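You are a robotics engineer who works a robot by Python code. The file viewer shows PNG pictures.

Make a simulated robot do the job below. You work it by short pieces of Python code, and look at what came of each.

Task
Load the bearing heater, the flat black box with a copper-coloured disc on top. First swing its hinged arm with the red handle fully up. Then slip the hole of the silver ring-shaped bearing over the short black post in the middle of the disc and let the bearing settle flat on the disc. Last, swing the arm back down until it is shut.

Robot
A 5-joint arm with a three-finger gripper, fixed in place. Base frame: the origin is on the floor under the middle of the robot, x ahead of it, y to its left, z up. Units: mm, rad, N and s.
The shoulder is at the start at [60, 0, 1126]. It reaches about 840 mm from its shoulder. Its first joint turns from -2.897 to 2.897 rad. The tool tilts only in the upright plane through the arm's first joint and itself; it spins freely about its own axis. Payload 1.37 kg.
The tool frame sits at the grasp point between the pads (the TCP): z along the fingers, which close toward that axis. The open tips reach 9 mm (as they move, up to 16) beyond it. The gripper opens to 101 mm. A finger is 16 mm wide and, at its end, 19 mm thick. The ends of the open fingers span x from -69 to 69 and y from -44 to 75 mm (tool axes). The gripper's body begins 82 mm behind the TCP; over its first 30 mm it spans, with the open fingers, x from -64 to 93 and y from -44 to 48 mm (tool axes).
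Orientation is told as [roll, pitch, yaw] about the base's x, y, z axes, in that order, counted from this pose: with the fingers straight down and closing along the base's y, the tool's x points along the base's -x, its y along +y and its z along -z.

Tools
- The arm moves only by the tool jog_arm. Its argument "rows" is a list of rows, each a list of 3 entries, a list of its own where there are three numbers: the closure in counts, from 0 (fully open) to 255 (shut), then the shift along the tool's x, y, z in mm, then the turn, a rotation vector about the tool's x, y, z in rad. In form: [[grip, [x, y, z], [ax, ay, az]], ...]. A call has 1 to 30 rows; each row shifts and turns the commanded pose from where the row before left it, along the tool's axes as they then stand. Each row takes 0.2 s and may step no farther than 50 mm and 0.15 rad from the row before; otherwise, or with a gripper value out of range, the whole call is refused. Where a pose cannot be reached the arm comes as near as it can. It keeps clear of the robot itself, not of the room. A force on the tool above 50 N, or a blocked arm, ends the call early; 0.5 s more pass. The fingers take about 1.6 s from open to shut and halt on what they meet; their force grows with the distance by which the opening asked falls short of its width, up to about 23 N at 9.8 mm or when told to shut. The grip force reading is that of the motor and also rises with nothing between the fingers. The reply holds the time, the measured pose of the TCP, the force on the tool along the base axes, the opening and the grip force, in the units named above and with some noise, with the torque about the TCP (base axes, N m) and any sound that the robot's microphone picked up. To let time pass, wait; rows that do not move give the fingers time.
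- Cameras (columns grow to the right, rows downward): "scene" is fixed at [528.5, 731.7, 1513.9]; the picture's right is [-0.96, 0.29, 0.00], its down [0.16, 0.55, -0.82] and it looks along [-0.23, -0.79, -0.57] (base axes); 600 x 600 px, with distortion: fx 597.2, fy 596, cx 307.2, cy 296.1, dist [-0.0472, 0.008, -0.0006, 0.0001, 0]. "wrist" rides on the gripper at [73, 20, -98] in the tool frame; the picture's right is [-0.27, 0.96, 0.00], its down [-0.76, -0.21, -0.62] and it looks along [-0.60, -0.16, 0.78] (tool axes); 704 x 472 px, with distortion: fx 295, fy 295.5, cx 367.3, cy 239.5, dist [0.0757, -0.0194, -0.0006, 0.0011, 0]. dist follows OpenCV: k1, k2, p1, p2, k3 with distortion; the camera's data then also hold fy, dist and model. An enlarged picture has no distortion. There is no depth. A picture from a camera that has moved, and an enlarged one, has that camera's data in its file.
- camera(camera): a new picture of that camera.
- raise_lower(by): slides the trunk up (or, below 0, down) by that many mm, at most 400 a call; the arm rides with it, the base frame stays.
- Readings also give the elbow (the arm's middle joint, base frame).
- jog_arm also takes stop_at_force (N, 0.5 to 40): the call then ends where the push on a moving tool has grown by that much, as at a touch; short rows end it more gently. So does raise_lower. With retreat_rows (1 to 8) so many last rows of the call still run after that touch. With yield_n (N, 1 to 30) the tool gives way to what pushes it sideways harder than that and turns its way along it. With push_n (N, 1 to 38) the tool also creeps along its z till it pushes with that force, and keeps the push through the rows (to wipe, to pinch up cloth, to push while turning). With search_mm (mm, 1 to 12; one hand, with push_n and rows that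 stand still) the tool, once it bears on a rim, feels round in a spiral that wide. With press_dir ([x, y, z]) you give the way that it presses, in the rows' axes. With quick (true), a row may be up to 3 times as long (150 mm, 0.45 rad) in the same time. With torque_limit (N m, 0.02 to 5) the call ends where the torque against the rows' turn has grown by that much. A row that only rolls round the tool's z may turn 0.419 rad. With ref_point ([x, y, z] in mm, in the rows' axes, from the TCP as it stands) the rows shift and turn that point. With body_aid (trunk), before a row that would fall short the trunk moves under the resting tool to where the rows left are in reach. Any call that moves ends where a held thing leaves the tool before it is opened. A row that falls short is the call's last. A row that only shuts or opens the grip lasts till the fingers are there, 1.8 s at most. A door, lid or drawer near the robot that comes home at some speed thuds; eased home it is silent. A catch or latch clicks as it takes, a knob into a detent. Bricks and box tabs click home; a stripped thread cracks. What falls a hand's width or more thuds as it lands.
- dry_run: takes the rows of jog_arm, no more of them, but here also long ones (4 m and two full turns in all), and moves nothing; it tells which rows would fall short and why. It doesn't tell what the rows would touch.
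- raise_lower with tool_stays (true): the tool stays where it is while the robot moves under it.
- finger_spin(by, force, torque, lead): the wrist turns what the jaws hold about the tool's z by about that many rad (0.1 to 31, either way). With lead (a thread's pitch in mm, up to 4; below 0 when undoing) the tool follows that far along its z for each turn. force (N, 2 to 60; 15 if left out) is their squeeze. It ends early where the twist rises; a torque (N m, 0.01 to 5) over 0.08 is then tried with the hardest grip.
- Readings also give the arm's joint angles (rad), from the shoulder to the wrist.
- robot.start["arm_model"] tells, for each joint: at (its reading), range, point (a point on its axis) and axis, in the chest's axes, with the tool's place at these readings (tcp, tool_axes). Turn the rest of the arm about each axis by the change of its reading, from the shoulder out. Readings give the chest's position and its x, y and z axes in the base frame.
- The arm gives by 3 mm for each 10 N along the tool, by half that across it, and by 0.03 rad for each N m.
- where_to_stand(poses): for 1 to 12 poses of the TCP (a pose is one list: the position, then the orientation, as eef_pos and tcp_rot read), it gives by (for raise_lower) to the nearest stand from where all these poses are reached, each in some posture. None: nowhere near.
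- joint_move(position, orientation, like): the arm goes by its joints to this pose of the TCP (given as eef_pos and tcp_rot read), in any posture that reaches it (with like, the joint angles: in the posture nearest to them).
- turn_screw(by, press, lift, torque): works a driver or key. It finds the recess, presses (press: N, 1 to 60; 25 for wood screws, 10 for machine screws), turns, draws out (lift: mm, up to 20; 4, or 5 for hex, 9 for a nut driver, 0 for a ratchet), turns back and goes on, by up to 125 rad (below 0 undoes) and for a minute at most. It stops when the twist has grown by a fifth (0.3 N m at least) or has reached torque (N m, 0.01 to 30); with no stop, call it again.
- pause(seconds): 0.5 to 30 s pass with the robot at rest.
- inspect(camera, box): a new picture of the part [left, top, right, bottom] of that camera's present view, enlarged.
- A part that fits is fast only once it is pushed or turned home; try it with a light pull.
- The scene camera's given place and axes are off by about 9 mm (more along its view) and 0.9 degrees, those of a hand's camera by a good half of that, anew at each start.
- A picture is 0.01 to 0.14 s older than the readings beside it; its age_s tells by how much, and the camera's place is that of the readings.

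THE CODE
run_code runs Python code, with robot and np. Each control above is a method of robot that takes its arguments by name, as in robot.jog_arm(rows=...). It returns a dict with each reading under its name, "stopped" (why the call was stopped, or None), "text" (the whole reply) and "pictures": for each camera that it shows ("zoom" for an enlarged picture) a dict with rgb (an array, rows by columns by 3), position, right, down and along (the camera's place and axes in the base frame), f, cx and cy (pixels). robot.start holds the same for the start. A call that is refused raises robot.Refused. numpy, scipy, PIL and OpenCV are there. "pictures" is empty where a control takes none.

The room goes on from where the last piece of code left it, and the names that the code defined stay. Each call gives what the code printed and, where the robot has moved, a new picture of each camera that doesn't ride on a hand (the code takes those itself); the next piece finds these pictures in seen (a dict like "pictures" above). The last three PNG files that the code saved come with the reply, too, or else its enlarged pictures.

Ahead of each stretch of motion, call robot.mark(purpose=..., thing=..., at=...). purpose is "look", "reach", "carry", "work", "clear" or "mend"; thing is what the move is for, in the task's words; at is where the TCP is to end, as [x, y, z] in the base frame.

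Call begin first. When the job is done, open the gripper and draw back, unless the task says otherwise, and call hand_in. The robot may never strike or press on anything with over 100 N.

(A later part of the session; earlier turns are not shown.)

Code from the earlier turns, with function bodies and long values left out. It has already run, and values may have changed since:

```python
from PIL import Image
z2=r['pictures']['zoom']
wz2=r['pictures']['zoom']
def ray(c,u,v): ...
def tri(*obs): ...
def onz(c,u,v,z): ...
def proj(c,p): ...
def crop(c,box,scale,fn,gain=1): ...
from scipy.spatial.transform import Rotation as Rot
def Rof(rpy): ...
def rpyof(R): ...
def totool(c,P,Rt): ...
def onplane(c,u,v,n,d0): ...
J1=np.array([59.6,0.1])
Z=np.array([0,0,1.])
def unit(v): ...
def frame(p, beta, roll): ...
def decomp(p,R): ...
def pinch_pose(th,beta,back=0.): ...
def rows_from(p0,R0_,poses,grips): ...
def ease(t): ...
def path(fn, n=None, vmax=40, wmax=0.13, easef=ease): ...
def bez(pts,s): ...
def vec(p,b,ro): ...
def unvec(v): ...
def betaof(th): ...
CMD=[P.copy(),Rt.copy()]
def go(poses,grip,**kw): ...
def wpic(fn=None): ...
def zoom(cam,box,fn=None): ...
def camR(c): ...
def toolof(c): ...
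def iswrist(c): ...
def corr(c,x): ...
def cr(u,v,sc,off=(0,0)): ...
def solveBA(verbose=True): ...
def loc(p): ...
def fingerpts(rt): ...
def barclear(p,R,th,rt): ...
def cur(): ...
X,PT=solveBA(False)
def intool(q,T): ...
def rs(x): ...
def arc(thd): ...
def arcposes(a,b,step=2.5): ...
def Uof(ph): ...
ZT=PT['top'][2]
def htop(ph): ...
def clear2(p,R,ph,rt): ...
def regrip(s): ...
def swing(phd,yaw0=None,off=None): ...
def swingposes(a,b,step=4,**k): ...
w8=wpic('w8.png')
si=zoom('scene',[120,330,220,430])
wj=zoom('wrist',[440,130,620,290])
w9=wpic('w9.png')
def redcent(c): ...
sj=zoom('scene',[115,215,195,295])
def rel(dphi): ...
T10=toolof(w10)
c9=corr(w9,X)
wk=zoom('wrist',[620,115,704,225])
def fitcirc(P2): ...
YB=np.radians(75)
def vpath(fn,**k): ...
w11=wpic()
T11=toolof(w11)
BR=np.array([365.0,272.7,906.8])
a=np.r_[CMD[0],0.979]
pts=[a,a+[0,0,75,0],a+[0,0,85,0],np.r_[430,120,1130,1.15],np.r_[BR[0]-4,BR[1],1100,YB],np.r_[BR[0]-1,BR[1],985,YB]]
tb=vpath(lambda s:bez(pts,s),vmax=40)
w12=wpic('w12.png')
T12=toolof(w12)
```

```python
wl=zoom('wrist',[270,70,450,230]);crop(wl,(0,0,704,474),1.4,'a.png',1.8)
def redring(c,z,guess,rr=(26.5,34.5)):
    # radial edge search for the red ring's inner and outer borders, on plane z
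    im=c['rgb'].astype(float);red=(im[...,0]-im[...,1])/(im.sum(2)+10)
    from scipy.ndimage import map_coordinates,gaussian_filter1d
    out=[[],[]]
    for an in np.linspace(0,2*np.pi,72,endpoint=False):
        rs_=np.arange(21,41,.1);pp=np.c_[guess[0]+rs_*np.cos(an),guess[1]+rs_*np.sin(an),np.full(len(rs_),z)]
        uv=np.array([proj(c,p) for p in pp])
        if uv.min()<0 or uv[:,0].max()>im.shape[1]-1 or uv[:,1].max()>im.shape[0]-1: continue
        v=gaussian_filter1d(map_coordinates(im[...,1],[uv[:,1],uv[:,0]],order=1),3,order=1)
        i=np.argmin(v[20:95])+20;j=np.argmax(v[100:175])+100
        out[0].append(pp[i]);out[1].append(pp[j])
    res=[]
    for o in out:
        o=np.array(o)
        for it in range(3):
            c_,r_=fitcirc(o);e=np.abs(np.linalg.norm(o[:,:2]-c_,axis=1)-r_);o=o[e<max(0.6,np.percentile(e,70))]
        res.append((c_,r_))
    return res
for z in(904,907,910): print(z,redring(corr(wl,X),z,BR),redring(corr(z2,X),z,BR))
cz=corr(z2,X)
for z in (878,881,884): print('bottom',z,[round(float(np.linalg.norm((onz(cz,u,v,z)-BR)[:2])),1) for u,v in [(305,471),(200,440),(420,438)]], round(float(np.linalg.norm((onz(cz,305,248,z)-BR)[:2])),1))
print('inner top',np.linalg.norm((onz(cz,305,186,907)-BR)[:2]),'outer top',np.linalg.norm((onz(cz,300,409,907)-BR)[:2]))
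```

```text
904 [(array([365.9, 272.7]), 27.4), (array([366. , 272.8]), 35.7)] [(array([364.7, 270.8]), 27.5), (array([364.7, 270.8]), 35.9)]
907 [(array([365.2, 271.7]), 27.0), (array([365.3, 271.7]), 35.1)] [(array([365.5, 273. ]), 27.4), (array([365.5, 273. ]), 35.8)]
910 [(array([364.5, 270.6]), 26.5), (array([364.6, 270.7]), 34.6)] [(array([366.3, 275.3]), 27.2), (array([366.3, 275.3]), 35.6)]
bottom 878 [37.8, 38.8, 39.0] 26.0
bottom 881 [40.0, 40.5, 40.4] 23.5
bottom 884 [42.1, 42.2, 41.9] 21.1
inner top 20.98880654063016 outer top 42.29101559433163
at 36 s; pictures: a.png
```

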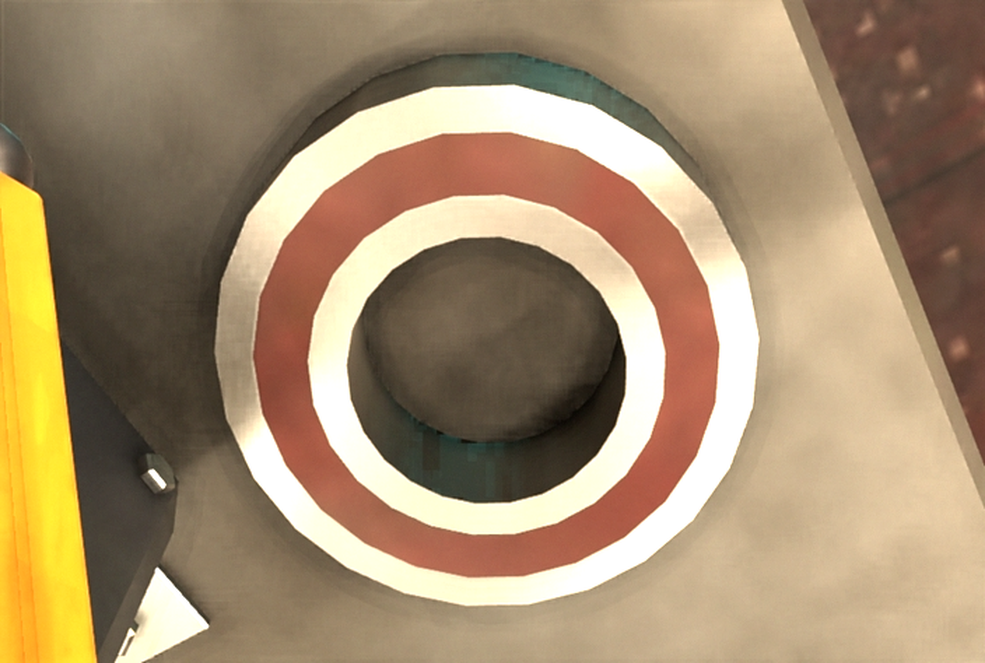

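```python
BR=np.array([365.3,272.1,905.5])
CMD[0],CMD[1]=T12[0].copy(),T12[1].copy()
from scipy.spatial.transform import Slerp
def line(p1,R1,n,front=1.0):
    p0,R0_=CMD[0].copy(),CMD[1].copy();sl=Slerp([0,1],Rot.from_matrix([R0_,R1]));o=[]
    for i in range(1,n+1):
        t=ease(i/n);k=min(1,t/front);p=p0+(p1-p0)*k;p[2]=p0[2]+(p1[2]-p0[2])*t;o.append((p,sl(k).as_matrix()))
    return o
GP=np.array([BR[0],BR[1],902.3])
r13=go(line(GP,Rof([0,0,YB]),9,0.6),0)
w13=wpic('w13.png');T13=toolof(w13);print(T13[0].round(1),rpyof(T13[1]).round(3))
if np.linalg.norm(T13[0]-GP)<3.5 and r13['stopped'] is None:
    r14=go([tuple(CMD)],130)
    w14=wpic('w14.png');T14=toolof(w14);print(T14[0].round(1),rpyof(T14[1]).round(3))
sl_=zoom('scene',[265,410,395,540],'a.png')
```

```text
time_s: 38.7
eef_pos: [364.9, 271.5, 900.4]
tcp_rot: [-0.005, -0.002, 1.318]
ft_force: [0.5, 0.2, -0.3]
wrist_torque: [0.0, 0.02, 0.01]
gripper_width: 98.7
gripper_force: 0.1
joint angles: [-0.726, 0.737, 0.0, 1.92, 0.0, 0.48, -0.592]
elbow: [248.2, 169.1, 1353.3]
joints allow a turn about the tool's z of: [3.491, -2.269]
trunk travel left (down, up): [-525.0, 65.0]
chest position: [-0.5, 1.5, 1126.1]
chest axes: [[1.0, 0.0, 0.0002], [0.0, 1.0, -0.0015], [-0.0002, 0.0015, 1.0]]
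cmd [365.3 272.1 902.3] [0.    0.    1.309]
[366.5 272.4 901.4] [-0.004 -0.004  1.316]
time_s: 40.2
eef_pos: [365.1, 271.1, 899.9]
tcp_rot: [-0.003, 0.0, 1.318]
ft_force: [-1.3, 0.6, 0.9]
mean force: [-0.43, 0.21, 0.13]
wrist_torque: [0.05, 0.02, 0.01]
gripper_width: 76.1
gripper_force: 22.0
joint angles: [-0.724, 0.738, 0.0, 1.92, 0.0, 0.482, -0.593]
elbow: [250.0, 168.3, 1353.0]
joints allow a turn about the tool's z of: [3.491, -2.269]
trunk travel left (down, up): [-525.0, 65.0]
chest position: [-0.5, 1.6, 1126.1]
chest axes: [[1.0, 0.0, 0.0001], [0.0, 1.0, -0.0016], [-0.0001, 0.0016, 1.0]]
cmd [365.3 272.1 902.3] [0.    0.    1.309]
[366.6 272.  900.8] [-0.003 -0.002  1.317]
at 40 s; pictures: scene, w13.png, w14.png, a.png
```

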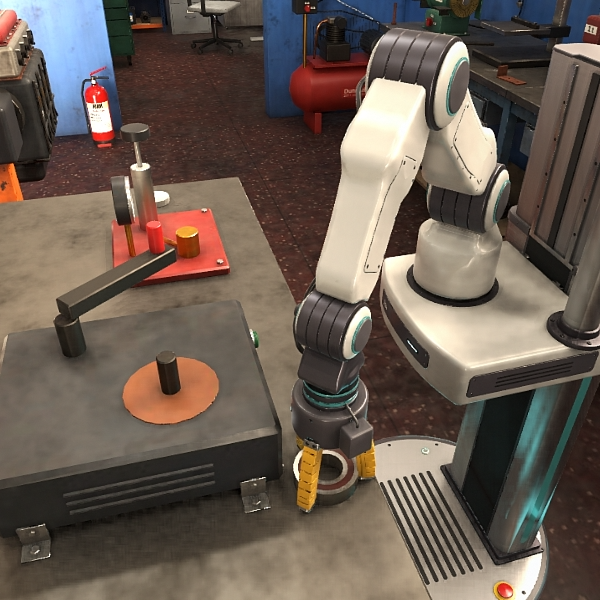

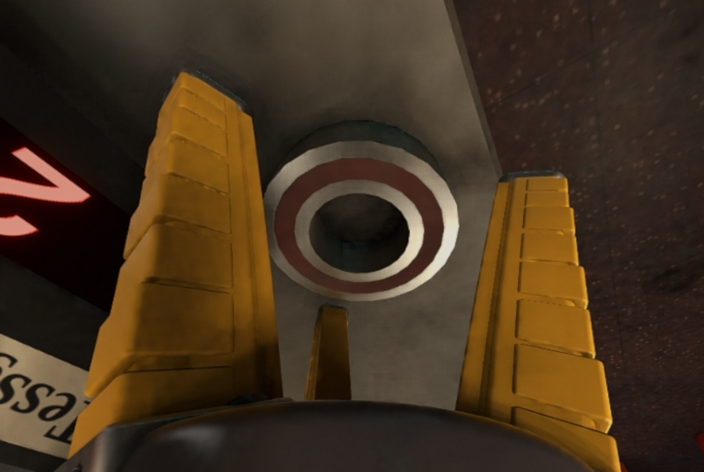

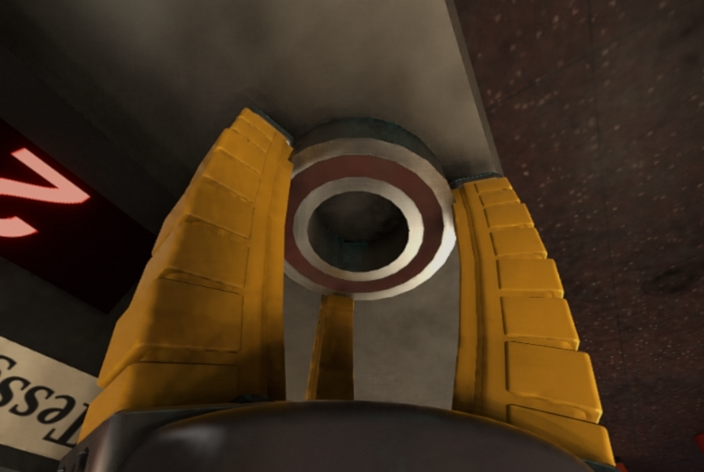

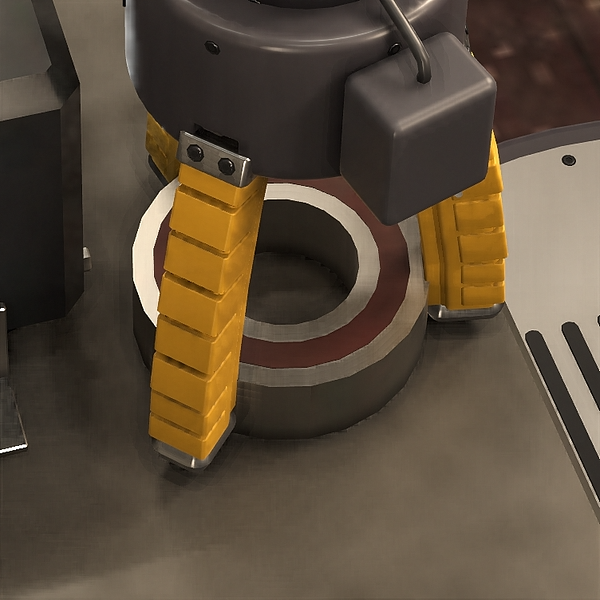

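```python
POST=np.array([539.7,169.6,1045.5]);ZD=993.0
a=np.r_[CMD[0],YB];e=np.r_[POST[0],POST[1],1083,YB]
pts=[a,a+[-3,0,120,0],a+[-6,0,215,0],np.r_[440,230,1135,YB],e+[-5,3,40,0],e]
tc=vpath(lambda s:bez(pts,s),vmax=26)
print(len(tc),[p.round() for p,R in tc[::2]])
print(robot.dry_run(rows=rows_from(*CMD,tc,[130]*40))['text'])
ok=all((p[2]-19>1000 or p[0]<367) for p,R in tc) and all((p[2]-19>1058 or np.linalg.norm((p-POST)[:2])>100) for p,R in tc)
print(ok)
if ok:
    robot.mark(purpose='carry',thing='silver ring-shaped bearing (onto the post)',at=[539.7,169.6,1011.])
    r15=go(tc,130)
    w15=wpic('w15.png');T15=toolof(w15);print(T15[0].round(1),rpyof(T15[1]).round(3))
    sm=zoom('scene',[100,280,240,420],'a.png')
```

```text
22 [array([365., 272., 906.]), array([365., 272., 932.]), array([365., 271., 976.]), array([ 371.,  267., 1026.]), array([ 388.,  258., 1071.]), array([ 418.,  240., 1101.]), array([ 458.,  218., 1115.]), array([ 496.,  196., 1114.]), array([ 523.,  179., 1104.]), array([ 536.,  172., 1092.]), array([ 540.,  170., 1084.])]
every row is in reach
True
time_s: 45.7
eef_pos: [538.9, 169.9, 1080.6]
tcp_rot: [-0.003, 0.0, 1.318]
ft_force: [0.6, 0.3, -4.1]
wrist_torque: [0.02, 0.01, -0.04]
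gripper_width: 75.7
gripper_force: 22.7
joint angles: [-0.337, 0.703, 0.0, 1.169, 0.0, 1.265, -0.981]
elbow: [292.9, 80.0, 1361.9]
joints allow a turn about the tool's z of: [3.84, -1.92]
trunk travel left (down, up): [-525.0, 65.0]
chest position: [-0.5, 0.2, 1125.6]
chest axes: [[1.0, 0.0, -0.0005], [0.0, 1.0, -0.0012], [0.0005, 0.0012, 1.0]]
cmd [ 539.7  169.6 1083. ] [0.    0.    1.309]
[ 540.3  170.4 1081.3] [-0.002 -0.004  1.317]
at 46 s; pictures: scene, w15.png, a.png
```

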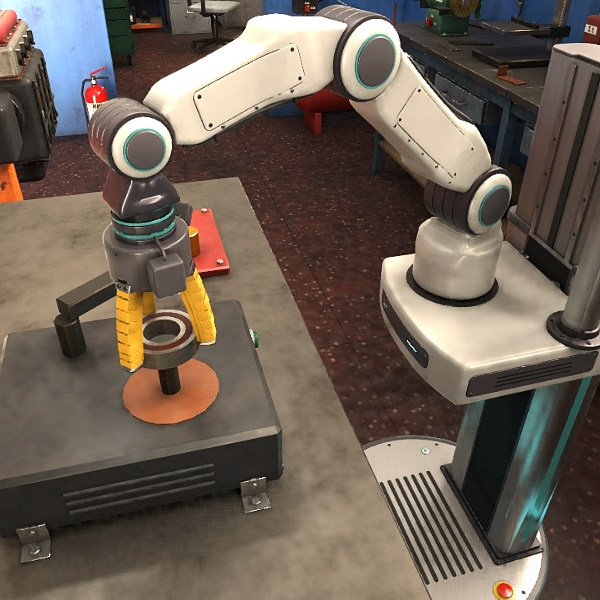

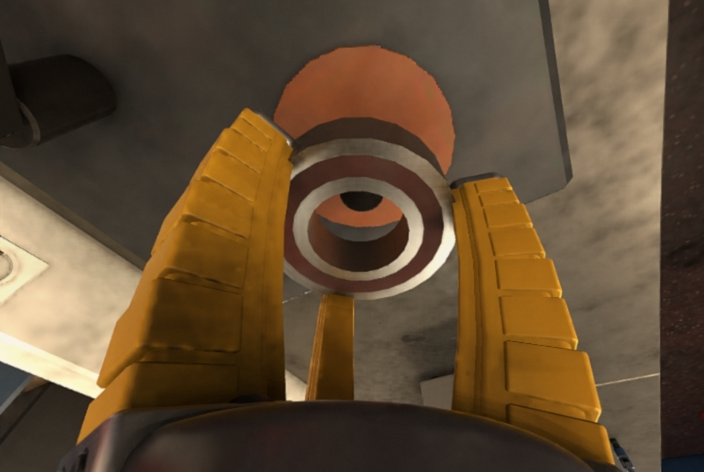

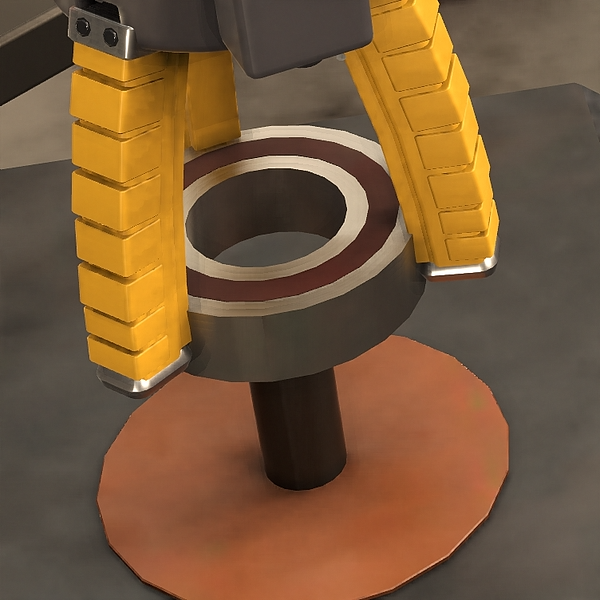

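```python
wm=zoom('wrist',[260,100,470,310])
rr_=redring(corr(wm,X),T15[0][2]+4.7,T15[0]);print('ring',rr_)
print('hole centre by scene',onz(corr(sm,X),266,218,T15[0][2]+4.7),'post top px',proj(corr(w15,X),POST))
dxy=POST[:2]-rr_[0][0];print(dxy)
if np.linalg.norm(dxy)<4:
    p1=np.r_[CMD[0][:2]+dxy,1018.];p0=CMD[0].copy()
    ps=[(p0+(p1-p0)*t,CMD[1]) for t in np.linspace(0,1,14)[1:]]+[(p1-[0,0,2*k],CMD[1]) for k in range(1,7)]
    r16=go(ps,130,stop_at_force=6)
    w16=wpic('w16.png');T16=toolof(w16);print(T16[0].round(1),rpyof(T16[1]).round(3))
    sn=zoom('scene',[110,325,230,445],'a.png')
```

```text
ring [(array([539.5, 168. ]), 26.8), (array([539.6, 168.2]), 35.0)]
hole centre by scene [ 539.6  171.5 1086. ] post top px [361.23289378 190.76283263]
[0.2 1.6]
time_s: 50.0
eef_pos: [541.2, 170.5, 1010.1]
tcp_rot: [-0.003, 0.0, 1.318]
ft_force: [0.9, 0.0, -2.5]
wrist_torque: [0.03, 0.04, 0.01]
gripper_width: 76.0
gripper_force: 21.8
joint angles: [-0.339, 0.775, 0.0, 1.302, 0.0, 1.061, -0.979]
elbow: [310.0, 88.0, 1344.1]
joints allow a turn about the tool's z of: [3.84, -1.92]
trunk travel left (down, up): [-525.0, 65.0]
chest position: [-0.5, 0.2, 1125.5]
chest axes: [[1.0, 0.0, -0.0004], [0.0, 1.0, -0.0012], [0.0004, 0.0012, 1.0]]
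stopped in row 19: the force on the tool changed by as much as was asked; the commanded pose now lies on the row's line, as far along as the tool got
STOPPED stopped in row 19: the force on the tool changed by as much as was asked; the commanded pose now lies on the row's line, as far along as the tool got
cmd [ 541.2  170.5 1010.1] [-0.003  0.     1.318]
[ 541.   172.2 1010.6] [-0.003 -0.003  1.318]
at 50 s; pictures: scene, w16.png, a.png
```

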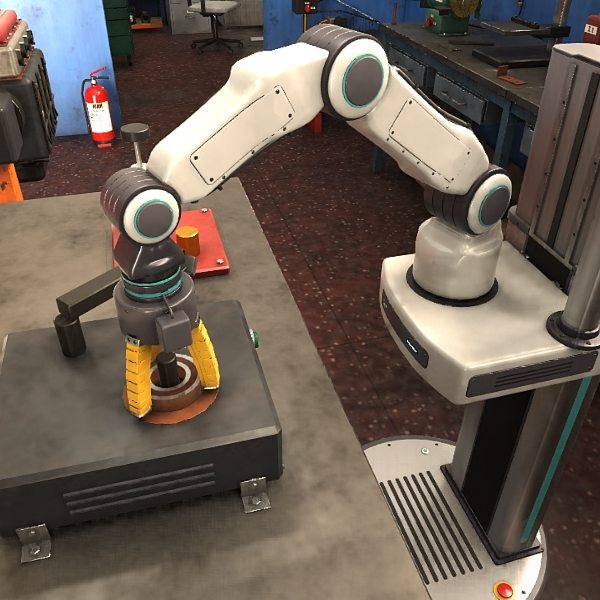

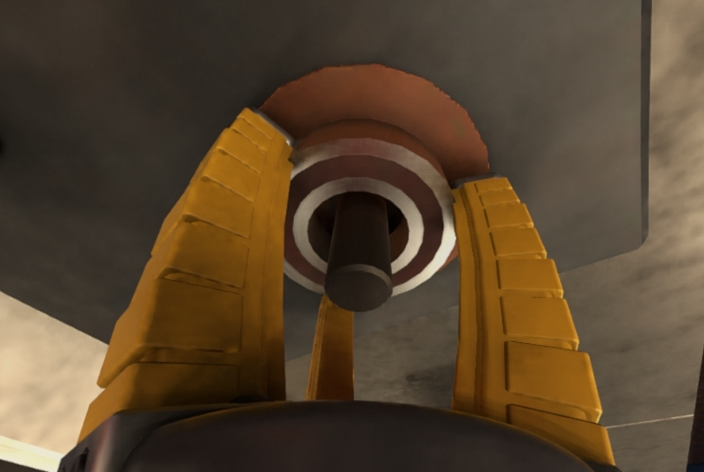

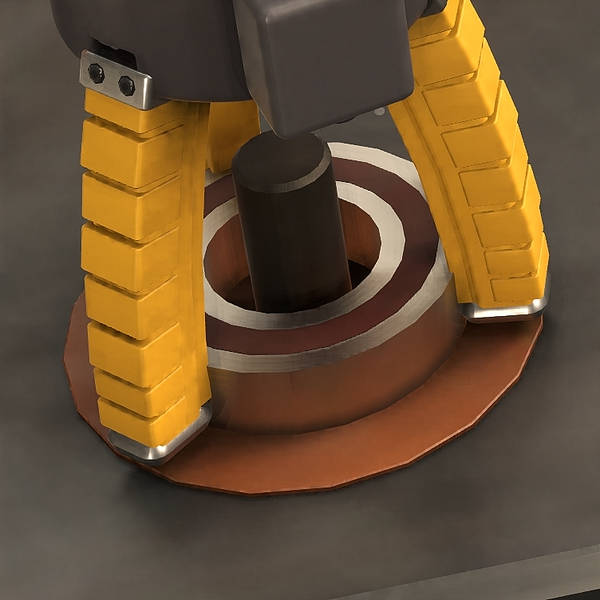

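```python
HOPEN=onz(corr(sj,X),*cr(375,94,1.3),ZT);print('handle open, scene',HOPEN,'tool at stop',T10[0].round(1),'model',htop(np.radians(80.2)).round(1))
HOPEN=np.r_[0.5*(HOPEN[:2]+T10[0][:2]),ZT]
CMD[0],CMD[1]=T16[0].copy(),T16[1].copy()
robot.mark(purpose='clear',thing='silver ring-shaped bearing',at=[float(x) for x in CMD[0].round()])
r17=go([tuple(CMD)],25)
a=np.r_[CMD[0],1.318];e=np.r_[HOPEN[:2],1138,YB]
pts=[a,a+[0,0,85,0],a+[0,0,140,0],np.r_[536,60,1165,YB],e+[0,3,35,0],e]
th_=vpath(lambda s:bez(pts,s),vmax=32)
gr=[25 if p[2]<1050 else min(110,25+int((p[2]-1050)*1.2)) for p,R in th_];gr=list(np.maximum.accumulate(gr))
print(len(th_),[(p.round(),g) for (p,R),g in zip(th_[::2],gr[::2])],min(clear2(p,R,np.radians(80.3),30)[1] for p,R in th_))
dr=robot.dry_run(rows=rows_from(*CMD,th_,gr))['text'];print(dr)
if 'every row' in dr:
    robot.mark(purpose='reach',thing='red handle of the hinged arm',at=[float(HOPEN[0]),float(HOPEN[1]),1096.])
    r18=go(th_,gr)
    w18=wpic('w18.png');T18=toolof(w18);print(T18[0].round(1),rpyof(T18[1]).round(3))
    wn=zoom('wrist',[290,100,450,260],'b.png');print('pred',proj(corr(wn,X),HOPEN))
    so_=zoom('scene',[110,325,230,445],'a.png')
```

```text
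handle open, scene [ 530.5  -37.8 1115.6] tool at stop [ 530.7  -38.8 1096.9] model [ 531.8  -36.1 1115.6]
time_s: 51.1
eef_pos: [540.0, 171.8, 1009.8]
tcp_rot: [-0.003, 0.0, 1.318]
ft_force: [-0.1, -0.4, -0.2]
mean force: [0.03, -0.18, -0.74]
wrist_torque: [0.01, 0.0, -0.02]
gripper_width: 89.0
gripper_force: 1.3
joint angles: [-0.34, 0.775, 0.0, 1.306, 0.0, 1.059, -0.977]
elbow: [304.4, 85.6, 1339.8]
joints allow a turn about the tool's z of: [3.84, -1.92]
trunk travel left (down, up): [-525.0, 65.0]
chest position: [-0.7, 0.2, 1125.6]
chest axes: [[1.0, 0.0, -0.0002], [0.0, 1.0, -0.0012], [0.0002, 0.0012, 1.0]]
cmd [ 541.   172.2 1010.6] [-0.003 -0.003  1.318]
17 [(array([ 541.,  172., 1015.]), np.int64(25)), (array([ 541.,  172., 1044.]), np.int64(25)), (array([ 541.,  164., 1086.]), np.int64(67)), (array([ 539.,  136., 1125.]), np.int64(110)), (array([ 537.,   83., 1150.]), np.int64(110)), (array([ 534.,   23., 1159.]), np.int64(110)), (array([ 531.,  -20., 1155.]), np.int64(110)), (array([ 531.,  -36., 1144.]), np.int64(110)), (array([ 531.,  -38., 1138.]), np.int64(110))] 17.9
every row is in reach
time_s: 55.1
eef_pos: [528.3, -38.1, 1137.8]
tcp_rot: [0.0, -0.001, 1.308]
ft_force: [-0.4, -0.5, 0.1]
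wrist_torque: [0.02, -0.01, 0.01]
gripper_width: 56.8
gripper_force: 2.6
joint angles: [0.084, 0.543, 0.0, 1.25, 0.0, 1.347, -1.393]
elbow: [263.2, -19.1, 1397.4]
joints allow a turn about the tool's z of: [4.363, -1.571]
trunk travel left (down, up): [-525.0, 65.0]
chest position: [-0.5, 0.7, 1125.1]
chest axes: [[1.0, 0.0, -0.0001], [0.0, 1.0, -0.0006], [0.0001, 0.0006, 1.0]]
cmd [ 530.6  -38.3 1138. ] [0.    0.    1.309]
[ 528.6  -38.3 1138.1] [-2.000e-03 -1.000e-03  1.308e+00]
pred [313.96373173 317.13057657]
at 55 s; pictures: scene, w18.png, b.png, a.png
```

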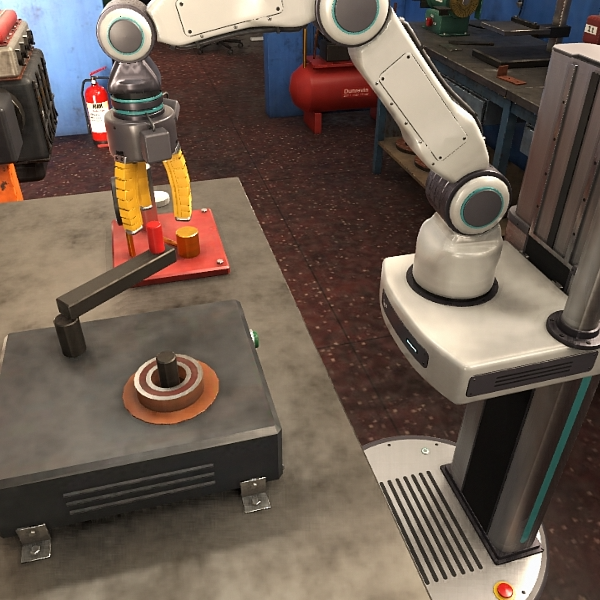

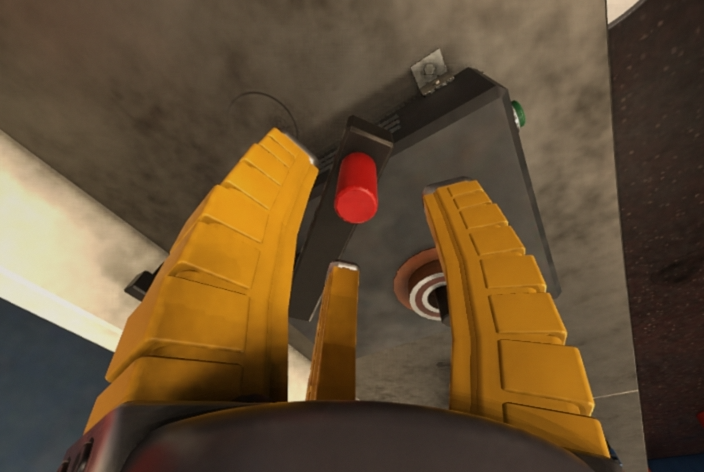

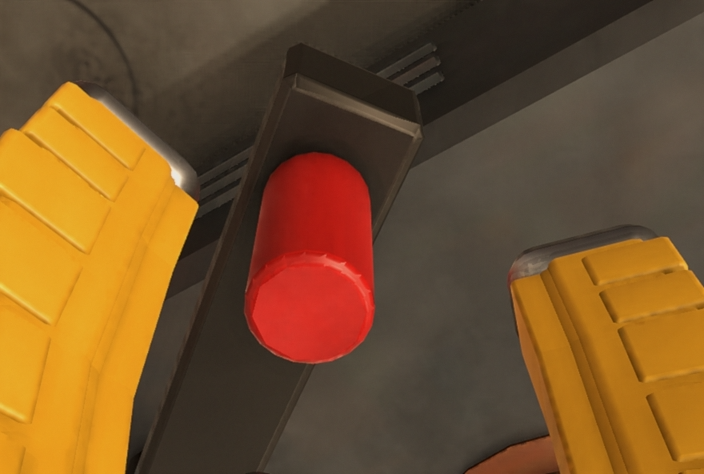

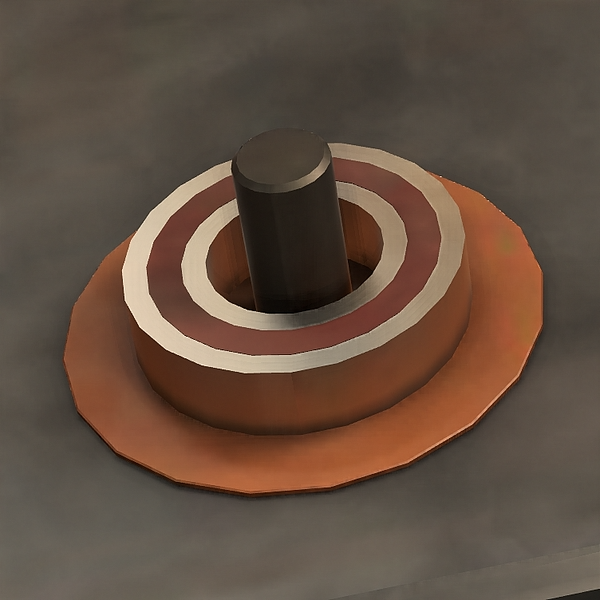

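```python
hw=onz(corr(wn,X),310,311,ZT);print(hw)
HO=np.r_[0.5*(hw[:2]+HOPEN[:2]),0];HC=np.array([539.7,170.0,0])
m=(HO+HC)/2;ch=np.linalg.norm(HC-HO);RR=ch/2/np.sin(np.radians(40.1));pe=unit(np.cross(HC-HO,Z));H2=m+pe*RR*np.cos(np.radians(40.1));print(H2,RR)
def back(dd):
    p=H2+Rot.from_euler('z',-np.radians(dd)).apply(HO-H2);p[2]=1097.0
    return p,Rof([0,0,YB-np.radians(dd)])
CMD[0]=T18[0].copy()
dn_=line(back(0)[0],back(0)[1],6,0.6)
r19=go(dn_+[dn_[-1]],[110,110,110,120,135,150,240])
w19=wpic();T19=toolof(w19);print(T19[0].round(1),rpyof(T19[1]).round(3))
if r19['stopped'] is None and r19['gripper_force']>12 and r19['gripper_width']>11:
    robot.mark(purpose='work',thing='hinged arm with the red handle (swing shut)',at=[539.7,170.,1097.])
    angs=list(np.arange(4,77,4))+[78,79,80,81,82,83,84]
    r20=go([back(d) for d in angs],240,stop_at_force=8)
    w20=wpic('w20.png');T20=toolof(w20);print(T20[0].round(1),rpyof(T20[1]).round(3))
    sp=zoom('scene',[120,295,220,405]);crop(sp,(0,0,600,600),1.3,'a.png',1.8)
```

```text
[ 530.5  -39.6 1115.6]
[659.19006191  60.08799721   0.        ] 162.3530820536981
time_s: 57.3
eef_pos: [529.9, -40.6, 1096.2]
tcp_rot: [0.0, -0.001, 1.308]
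ft_force: [1.4, 1.6, 3.0]
wrist_torque: [0.03, 0.0, 0.04]
gripper_width: 15.3
gripper_force: 24.3
joint angles: [0.087, 0.574, 0.0, 1.351, 0.0, 1.215, -1.396]
elbow: [273.2, -17.5, 1390.7]
joints allow a turn about the tool's z of: [4.363, -1.571]
trunk travel left (down, up): [-525.0, 65.0]
chest position: [-0.5, 1.0, 1125.2]
chest axes: [[1.0, 0.0001, -0.0002], [-0.0001, 1.0, -0.0009], [0.0002, 0.0009, 1.0]]
cmd [ 530.5  -39.  1097. ] [0.    0.    1.309]
[ 531.5  -39.3 1098.1] [-0.002  0.     1.309]
time_s: 67.7
eef_pos: [539.5, 170.3, 1096.5]
tcp_rot: [-0.008, 0.012, -0.128]
ft_force: [-2.0, -1.7, 0.3]
wrist_torque: [-0.02, 0.09, -0.14]
gripper_width: 13.9
gripper_force: 24.1
joint angles: [-0.339, 0.714, 0.0, 1.087, 0.0, 1.354, 0.468]
elbow: [292.7, 82.3, 1359.3]
joints allow a turn about the tool's z of: [2.443, -3.491]
trunk travel left (down, up): [-525.0, 65.0]
chest position: [-0.8, 1.2, 1125.1]
chest axes: [[1.0, 0.0001, 0.0002], [-0.0001, 1.0, -0.001], [-0.0002, 0.001, 1.0]]
stopped in row 26: the force on the tool changed by as much as was asked; the commanded pose now lies on the row's line, as far along as the tool got
STOPPED stopped in row 26: the force on the tool changed by as much as was asked; the commanded pose now lies on the row's line, as far along as the tool got
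cmd [ 539.5  170.3 1096.5] [-0.008  0.012 -0.128]
[ 540.5  170.7 1097.3] [-0.007  0.011 -0.13 ]
at 68 s; pictures: scene, w20.png, a.png
```

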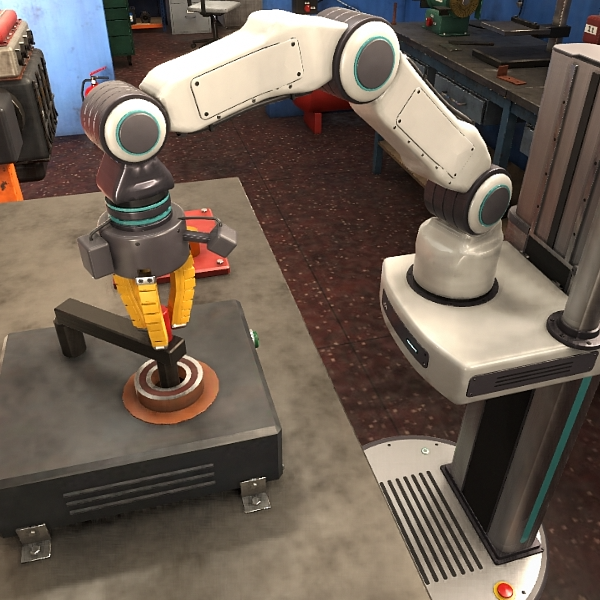

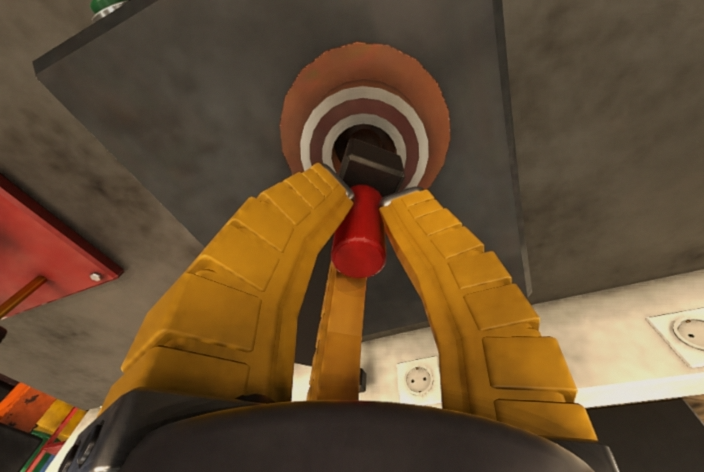

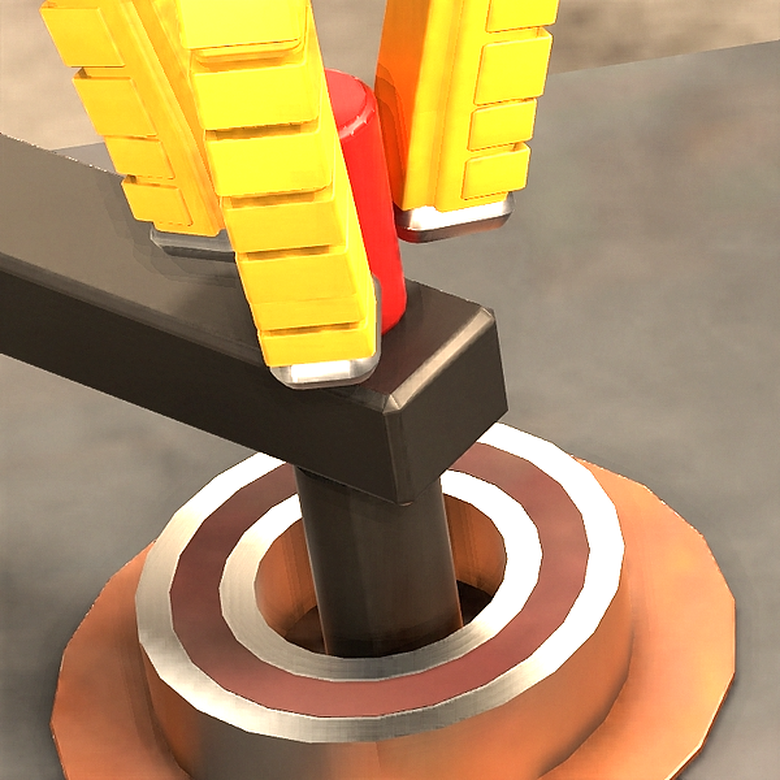

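```python
CMD[0],CMD[1]=T20[0].copy(),Rof([0,0,-0.13])
a=np.r_[CMD[0],-0.13];e=np.r_[430,150,1215,-0.13]
pts=[a,a+[0,0,70,0],a+[-5,0,105,0],e]
tr=vpath(lambda s:bez(pts,s),vmax=28)
print(min(clear2(p,R,0.,22)[1] for p,R in tr));print(robot.dry_run(rows=rows_from(*CMD,tr,[0]*40))['text'])
robot.mark(purpose='clear',thing='red handle of the hinged arm',at=[430.,150.,1215.])
r21=go([tuple(CMD)]+tr,[160]+[max(0,140-20*i) for i in range(len(tr))])
w21=wpic('w21.png')
sq=zoom('scene',[120,295,220,405]);crop(sq,(0,0,600,600),1.3,'a.png',1.8)
sr=zoom('scene',[30,270,250,490],'b.png')
print('ring',redring(corr(so_,X),1015.5,POST))
```

```text
9.1
every row is in reach
time_s: 71.6
eef_pos: [430.8, 147.4, 1213.3]
tcp_rot: [0.001, -0.005, -0.145]
ft_force: [0.4, 0.1, -0.3]
wrist_torque: [-0.02, 0.01, 0.01]
gripper_width: 98.6
gripper_force: 0.0
joint angles: [-0.377, 0.298, 0.0, 1.363, 0.0, 1.477, 0.522]
elbow: [183.3, 47.9, 1439.4]
joints allow a turn about the tool's z of: [2.443, -3.491]
trunk travel left (down, up): [-525.0, 65.0]
chest position: [-0.9, 1.2, 1125.1]
chest axes: [[1.0, 0.0, 0.0001], [0.0, 1.0, -0.0011], [-0.0001, 0.0011, 1.0]]
cmd [ 430.  150. 1215.] [ 0.    0.   -0.13]
ring [(array([540. , 170.7]), 27.4), (array([540.1, 170.7]), 35.8)]
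at 72 s; pictures: scene, w21.png, a.png, b.png
```

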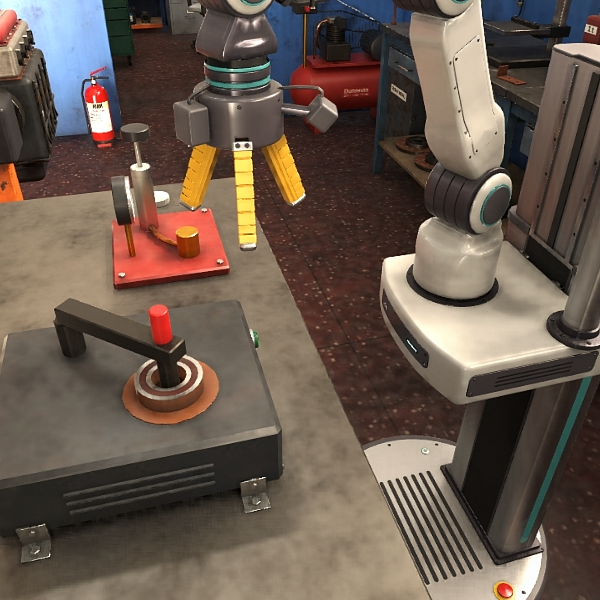

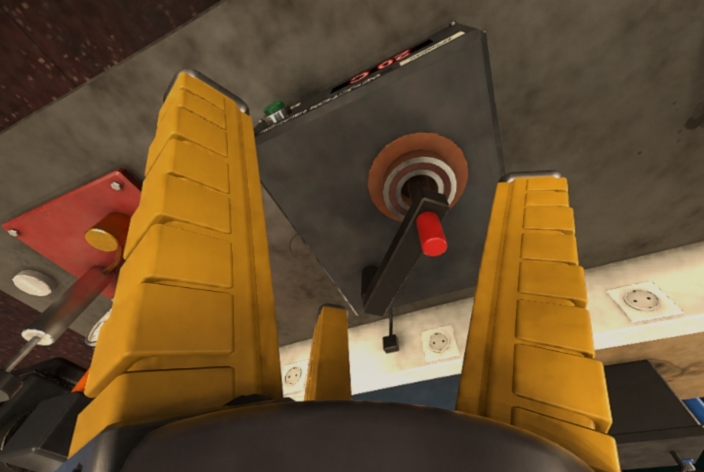

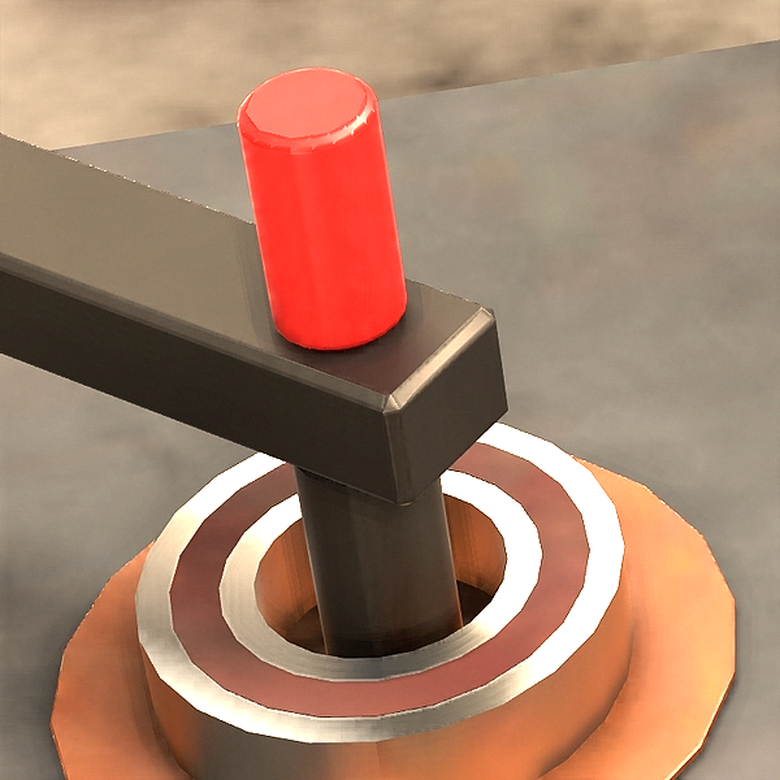

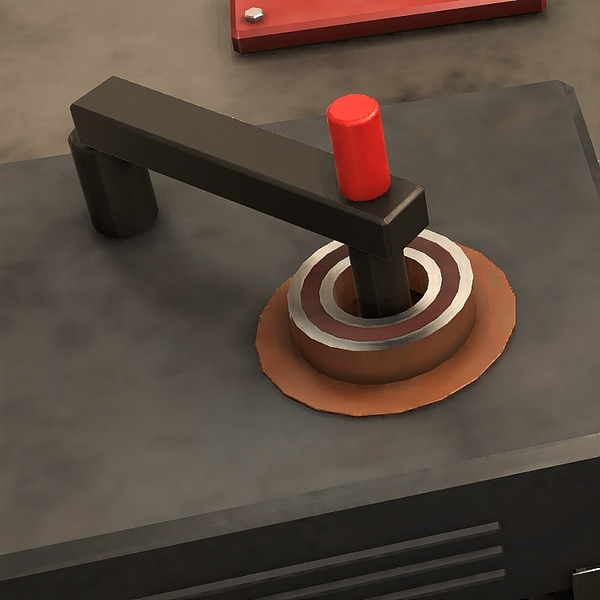

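Request:
hand_in()

```text
Handed in.
```

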